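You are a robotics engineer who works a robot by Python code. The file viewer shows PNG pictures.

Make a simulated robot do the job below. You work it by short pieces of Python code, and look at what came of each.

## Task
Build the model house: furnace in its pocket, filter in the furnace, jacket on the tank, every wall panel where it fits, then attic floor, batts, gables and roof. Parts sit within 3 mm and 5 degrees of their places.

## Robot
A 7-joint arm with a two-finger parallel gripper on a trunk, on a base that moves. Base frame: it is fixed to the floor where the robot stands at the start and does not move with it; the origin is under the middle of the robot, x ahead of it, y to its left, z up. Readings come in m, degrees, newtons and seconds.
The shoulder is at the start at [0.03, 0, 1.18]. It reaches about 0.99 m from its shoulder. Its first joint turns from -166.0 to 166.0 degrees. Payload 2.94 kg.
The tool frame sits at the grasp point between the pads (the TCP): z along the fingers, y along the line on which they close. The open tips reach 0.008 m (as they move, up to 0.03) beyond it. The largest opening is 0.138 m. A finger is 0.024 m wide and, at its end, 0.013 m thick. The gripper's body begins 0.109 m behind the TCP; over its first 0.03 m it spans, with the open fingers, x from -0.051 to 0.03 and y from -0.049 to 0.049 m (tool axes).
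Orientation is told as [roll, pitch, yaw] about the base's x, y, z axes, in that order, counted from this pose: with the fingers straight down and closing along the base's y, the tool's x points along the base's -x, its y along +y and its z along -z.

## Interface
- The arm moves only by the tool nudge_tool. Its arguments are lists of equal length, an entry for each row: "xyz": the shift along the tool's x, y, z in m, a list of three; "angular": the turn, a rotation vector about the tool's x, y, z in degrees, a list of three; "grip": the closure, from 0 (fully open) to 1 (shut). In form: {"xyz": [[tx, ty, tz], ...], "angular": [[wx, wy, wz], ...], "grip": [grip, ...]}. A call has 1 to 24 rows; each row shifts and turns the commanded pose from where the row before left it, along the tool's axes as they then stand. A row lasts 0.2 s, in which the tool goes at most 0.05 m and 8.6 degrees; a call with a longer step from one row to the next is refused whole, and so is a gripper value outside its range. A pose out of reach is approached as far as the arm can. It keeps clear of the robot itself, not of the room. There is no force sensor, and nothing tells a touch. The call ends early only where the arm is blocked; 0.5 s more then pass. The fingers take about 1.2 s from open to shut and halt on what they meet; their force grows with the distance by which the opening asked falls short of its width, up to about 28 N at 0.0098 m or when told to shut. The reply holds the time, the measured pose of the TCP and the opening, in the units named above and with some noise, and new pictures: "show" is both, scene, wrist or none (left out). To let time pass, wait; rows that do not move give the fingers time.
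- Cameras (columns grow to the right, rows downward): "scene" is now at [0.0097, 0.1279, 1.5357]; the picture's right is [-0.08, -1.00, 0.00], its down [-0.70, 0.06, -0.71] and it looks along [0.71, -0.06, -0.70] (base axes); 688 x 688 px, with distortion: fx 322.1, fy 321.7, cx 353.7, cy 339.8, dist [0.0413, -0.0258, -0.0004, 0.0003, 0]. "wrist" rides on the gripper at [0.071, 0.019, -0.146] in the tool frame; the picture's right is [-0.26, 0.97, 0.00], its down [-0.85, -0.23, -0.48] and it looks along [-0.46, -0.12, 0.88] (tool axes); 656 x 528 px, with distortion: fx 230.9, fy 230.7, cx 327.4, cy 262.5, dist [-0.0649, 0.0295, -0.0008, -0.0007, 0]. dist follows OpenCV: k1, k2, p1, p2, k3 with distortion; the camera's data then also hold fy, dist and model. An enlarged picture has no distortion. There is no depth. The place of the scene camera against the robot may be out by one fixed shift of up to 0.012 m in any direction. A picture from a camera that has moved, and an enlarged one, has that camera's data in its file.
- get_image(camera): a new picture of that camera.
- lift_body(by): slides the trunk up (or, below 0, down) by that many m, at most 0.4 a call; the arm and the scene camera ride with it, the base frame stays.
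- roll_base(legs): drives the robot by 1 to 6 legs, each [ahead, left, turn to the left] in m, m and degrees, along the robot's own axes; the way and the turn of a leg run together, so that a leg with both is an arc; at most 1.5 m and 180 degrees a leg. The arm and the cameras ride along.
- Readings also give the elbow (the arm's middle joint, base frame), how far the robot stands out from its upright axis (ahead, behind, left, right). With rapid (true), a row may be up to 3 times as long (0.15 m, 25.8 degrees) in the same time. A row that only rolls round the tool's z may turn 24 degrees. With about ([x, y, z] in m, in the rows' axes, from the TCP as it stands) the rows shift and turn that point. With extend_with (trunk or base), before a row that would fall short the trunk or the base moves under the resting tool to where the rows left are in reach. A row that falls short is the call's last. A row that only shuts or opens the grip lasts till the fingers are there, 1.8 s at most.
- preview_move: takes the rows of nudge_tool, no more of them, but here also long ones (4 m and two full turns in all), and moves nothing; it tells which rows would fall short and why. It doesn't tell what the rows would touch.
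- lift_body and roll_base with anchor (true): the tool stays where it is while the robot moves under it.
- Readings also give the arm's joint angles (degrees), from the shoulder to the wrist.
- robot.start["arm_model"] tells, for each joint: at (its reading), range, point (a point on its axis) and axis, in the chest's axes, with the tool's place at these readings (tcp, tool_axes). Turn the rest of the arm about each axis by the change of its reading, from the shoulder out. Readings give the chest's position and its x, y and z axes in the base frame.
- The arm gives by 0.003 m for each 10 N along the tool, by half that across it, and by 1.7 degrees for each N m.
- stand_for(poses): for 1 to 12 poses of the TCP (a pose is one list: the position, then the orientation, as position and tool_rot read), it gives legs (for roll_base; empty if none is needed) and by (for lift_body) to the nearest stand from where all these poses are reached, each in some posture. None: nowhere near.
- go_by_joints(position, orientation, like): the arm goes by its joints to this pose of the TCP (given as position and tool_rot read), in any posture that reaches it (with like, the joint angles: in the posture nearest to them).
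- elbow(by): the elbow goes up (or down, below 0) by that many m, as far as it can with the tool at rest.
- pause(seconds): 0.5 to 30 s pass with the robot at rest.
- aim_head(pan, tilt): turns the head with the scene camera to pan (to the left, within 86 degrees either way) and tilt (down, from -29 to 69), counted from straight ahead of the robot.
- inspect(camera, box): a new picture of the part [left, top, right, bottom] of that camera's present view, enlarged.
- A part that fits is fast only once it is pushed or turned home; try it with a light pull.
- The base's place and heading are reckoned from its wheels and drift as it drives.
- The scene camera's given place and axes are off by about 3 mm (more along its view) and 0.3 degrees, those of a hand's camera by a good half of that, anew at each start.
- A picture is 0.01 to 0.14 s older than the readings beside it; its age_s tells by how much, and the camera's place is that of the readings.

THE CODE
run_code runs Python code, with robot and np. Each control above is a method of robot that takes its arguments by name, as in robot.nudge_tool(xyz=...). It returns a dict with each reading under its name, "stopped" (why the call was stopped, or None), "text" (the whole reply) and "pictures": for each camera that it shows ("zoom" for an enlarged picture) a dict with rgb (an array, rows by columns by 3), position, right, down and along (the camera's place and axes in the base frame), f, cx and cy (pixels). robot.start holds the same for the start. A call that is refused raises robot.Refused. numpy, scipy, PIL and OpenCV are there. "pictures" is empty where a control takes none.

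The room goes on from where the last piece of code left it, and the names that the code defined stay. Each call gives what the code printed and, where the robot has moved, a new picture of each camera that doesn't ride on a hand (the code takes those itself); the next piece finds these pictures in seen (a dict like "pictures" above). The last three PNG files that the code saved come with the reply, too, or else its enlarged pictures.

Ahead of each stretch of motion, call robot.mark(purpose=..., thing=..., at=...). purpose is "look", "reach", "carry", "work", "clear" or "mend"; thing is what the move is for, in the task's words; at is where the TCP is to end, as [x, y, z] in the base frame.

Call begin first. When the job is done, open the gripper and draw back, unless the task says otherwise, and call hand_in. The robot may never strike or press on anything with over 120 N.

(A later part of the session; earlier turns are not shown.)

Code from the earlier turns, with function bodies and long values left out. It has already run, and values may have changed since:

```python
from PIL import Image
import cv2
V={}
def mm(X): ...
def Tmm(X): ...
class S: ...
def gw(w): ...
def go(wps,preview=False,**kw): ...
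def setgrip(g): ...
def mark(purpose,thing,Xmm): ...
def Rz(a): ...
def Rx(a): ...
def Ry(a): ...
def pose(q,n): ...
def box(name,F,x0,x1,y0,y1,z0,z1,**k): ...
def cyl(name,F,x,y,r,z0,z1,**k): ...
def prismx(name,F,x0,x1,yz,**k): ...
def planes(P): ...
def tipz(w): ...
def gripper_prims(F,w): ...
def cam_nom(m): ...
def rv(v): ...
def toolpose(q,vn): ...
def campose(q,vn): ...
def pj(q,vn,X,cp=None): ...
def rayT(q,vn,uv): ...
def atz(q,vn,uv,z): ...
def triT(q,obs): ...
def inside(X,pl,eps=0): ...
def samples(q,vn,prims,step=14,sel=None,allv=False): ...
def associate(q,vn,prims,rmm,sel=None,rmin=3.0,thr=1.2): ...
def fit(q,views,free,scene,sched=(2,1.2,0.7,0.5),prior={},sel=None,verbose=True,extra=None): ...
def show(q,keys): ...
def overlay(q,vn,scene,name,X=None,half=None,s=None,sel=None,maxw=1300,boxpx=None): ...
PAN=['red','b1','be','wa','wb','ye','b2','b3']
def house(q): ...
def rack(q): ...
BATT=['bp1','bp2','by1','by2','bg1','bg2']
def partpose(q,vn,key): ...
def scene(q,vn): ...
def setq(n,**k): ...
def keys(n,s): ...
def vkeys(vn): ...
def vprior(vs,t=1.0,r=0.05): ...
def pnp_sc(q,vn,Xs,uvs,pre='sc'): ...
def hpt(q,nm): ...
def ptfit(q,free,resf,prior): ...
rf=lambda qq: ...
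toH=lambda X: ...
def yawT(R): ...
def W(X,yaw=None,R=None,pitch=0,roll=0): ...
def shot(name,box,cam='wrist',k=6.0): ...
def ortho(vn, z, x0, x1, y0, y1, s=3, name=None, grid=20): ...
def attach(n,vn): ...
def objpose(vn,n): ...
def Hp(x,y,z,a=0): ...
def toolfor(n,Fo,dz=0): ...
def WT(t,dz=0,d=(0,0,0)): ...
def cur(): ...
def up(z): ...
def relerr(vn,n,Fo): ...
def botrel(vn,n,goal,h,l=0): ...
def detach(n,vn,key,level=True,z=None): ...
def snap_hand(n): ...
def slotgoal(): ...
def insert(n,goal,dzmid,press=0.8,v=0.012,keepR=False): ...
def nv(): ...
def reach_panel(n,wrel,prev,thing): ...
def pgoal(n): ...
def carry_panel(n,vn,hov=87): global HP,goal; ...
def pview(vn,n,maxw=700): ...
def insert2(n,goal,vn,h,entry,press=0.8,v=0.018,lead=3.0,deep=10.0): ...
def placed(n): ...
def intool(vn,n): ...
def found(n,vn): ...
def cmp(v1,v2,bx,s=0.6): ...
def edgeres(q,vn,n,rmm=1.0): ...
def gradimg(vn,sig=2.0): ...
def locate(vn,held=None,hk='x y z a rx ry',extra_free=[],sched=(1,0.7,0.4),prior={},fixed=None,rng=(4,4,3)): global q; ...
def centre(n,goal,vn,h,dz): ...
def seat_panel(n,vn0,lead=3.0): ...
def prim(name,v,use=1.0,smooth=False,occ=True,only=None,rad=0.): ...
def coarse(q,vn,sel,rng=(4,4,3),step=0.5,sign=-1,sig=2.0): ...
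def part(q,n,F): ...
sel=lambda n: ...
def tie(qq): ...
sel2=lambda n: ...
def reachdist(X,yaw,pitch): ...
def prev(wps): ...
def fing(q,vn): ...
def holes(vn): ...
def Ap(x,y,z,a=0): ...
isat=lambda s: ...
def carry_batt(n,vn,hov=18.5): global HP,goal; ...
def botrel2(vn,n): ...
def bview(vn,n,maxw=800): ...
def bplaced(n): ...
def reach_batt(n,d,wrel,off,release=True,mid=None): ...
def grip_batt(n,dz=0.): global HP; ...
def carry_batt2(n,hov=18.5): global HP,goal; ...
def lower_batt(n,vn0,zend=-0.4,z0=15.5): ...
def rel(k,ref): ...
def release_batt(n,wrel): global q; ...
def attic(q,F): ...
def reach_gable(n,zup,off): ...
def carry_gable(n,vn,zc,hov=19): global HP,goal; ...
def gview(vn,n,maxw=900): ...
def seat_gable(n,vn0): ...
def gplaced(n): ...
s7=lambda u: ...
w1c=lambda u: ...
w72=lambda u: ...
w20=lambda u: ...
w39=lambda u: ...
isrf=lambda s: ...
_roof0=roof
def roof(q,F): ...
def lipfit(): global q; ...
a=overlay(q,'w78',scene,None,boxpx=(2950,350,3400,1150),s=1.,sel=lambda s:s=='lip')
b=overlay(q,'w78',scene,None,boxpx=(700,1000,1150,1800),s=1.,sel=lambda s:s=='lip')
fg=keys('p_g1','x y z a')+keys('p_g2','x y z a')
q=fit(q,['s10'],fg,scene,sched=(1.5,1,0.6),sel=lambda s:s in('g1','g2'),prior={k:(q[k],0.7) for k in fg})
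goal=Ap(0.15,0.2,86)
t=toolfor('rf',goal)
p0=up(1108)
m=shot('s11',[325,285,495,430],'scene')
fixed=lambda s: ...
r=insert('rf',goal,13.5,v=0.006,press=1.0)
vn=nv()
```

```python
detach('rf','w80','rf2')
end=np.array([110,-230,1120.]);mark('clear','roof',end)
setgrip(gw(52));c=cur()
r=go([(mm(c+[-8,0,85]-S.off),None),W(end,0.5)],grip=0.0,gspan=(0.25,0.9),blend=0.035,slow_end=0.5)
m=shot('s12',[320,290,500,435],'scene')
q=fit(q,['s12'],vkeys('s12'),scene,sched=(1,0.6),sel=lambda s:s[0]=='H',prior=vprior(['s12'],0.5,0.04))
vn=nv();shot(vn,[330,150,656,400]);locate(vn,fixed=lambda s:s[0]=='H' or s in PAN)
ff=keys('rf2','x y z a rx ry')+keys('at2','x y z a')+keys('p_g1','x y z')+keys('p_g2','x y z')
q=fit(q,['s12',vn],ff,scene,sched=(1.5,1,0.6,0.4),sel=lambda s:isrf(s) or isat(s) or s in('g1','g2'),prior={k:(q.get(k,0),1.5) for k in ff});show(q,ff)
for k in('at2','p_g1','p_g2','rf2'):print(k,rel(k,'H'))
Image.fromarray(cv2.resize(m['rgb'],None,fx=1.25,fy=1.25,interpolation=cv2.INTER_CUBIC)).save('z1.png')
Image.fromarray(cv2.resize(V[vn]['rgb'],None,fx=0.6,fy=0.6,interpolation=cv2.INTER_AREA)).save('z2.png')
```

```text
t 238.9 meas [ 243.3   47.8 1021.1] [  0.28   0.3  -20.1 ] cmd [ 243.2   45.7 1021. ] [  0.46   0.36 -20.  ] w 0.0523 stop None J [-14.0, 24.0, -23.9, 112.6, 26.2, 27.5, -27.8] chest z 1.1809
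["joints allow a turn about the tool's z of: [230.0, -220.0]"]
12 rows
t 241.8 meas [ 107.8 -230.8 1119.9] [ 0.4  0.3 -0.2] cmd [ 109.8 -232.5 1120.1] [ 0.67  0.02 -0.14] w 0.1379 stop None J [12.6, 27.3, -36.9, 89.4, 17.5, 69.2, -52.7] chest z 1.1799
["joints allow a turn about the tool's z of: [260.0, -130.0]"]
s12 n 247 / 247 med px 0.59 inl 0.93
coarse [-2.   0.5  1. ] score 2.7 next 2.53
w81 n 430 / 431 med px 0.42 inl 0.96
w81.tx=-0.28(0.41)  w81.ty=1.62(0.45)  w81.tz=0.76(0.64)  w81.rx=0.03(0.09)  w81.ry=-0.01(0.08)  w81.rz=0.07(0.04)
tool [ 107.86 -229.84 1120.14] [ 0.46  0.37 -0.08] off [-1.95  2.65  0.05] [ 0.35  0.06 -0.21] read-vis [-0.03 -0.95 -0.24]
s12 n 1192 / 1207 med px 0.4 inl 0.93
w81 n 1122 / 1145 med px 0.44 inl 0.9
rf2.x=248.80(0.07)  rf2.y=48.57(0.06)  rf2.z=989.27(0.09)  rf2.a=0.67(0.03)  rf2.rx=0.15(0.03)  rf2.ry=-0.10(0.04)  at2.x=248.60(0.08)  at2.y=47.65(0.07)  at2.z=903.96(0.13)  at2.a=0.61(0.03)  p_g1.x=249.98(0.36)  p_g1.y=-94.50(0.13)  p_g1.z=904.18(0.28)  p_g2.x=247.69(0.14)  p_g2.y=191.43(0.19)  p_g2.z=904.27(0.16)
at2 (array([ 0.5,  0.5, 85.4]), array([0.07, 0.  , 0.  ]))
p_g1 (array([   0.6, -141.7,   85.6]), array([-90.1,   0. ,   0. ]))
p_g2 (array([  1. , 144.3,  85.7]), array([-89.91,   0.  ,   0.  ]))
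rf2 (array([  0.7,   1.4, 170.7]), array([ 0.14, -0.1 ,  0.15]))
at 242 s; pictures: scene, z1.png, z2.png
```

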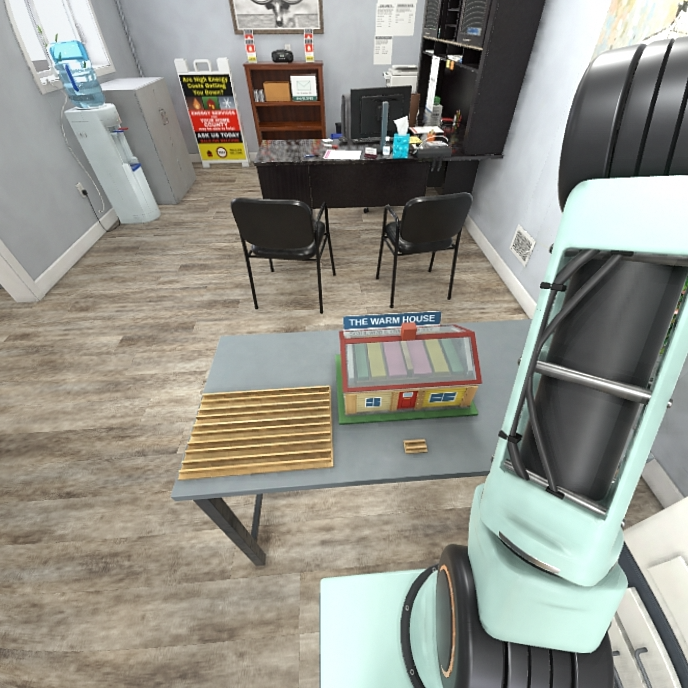

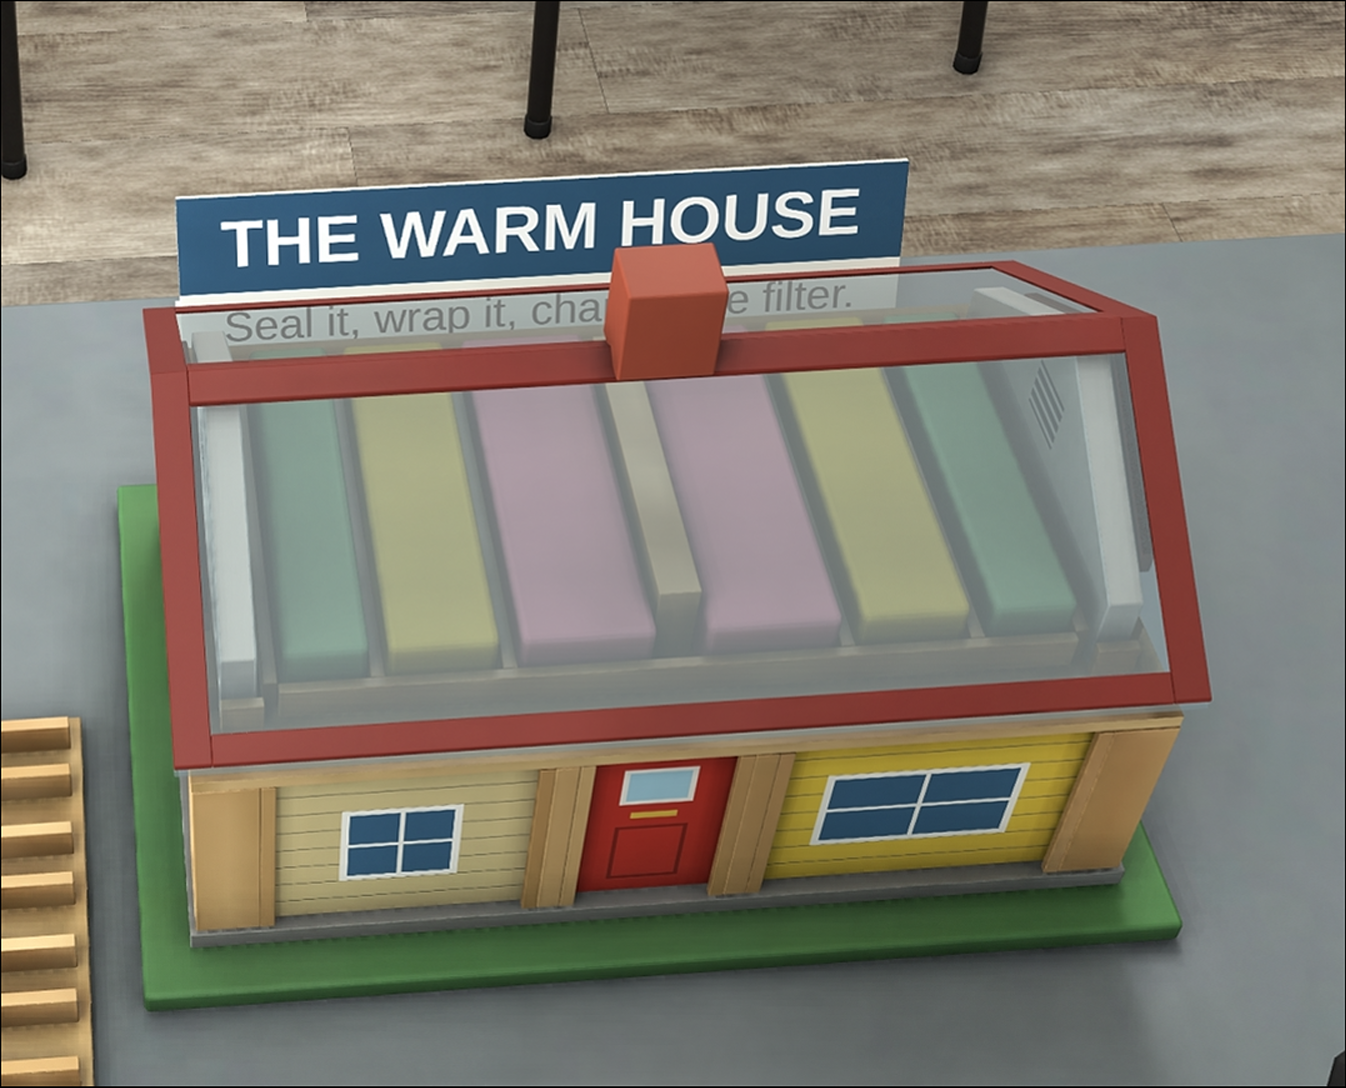

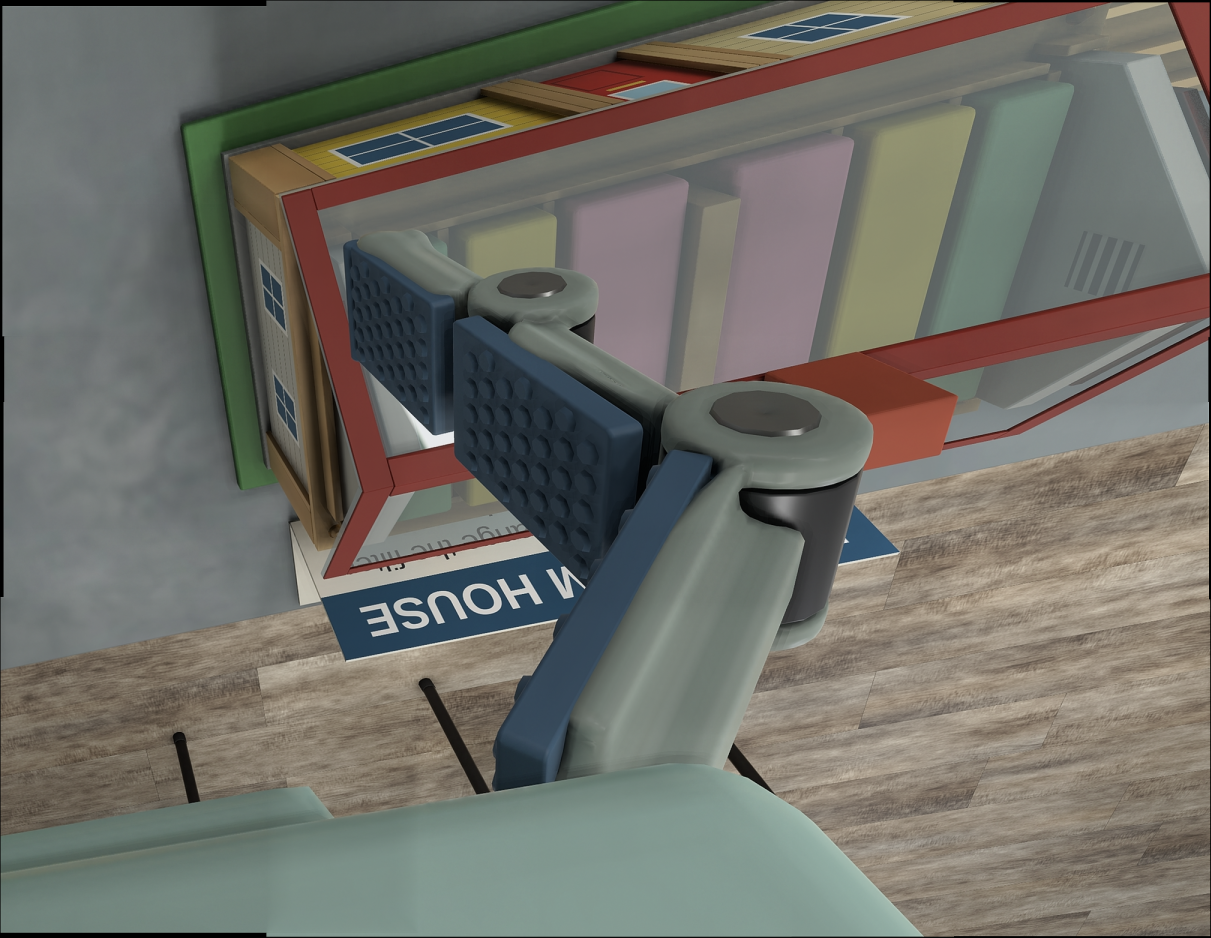

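Request:
hand_in()

```text
Handed in.
```

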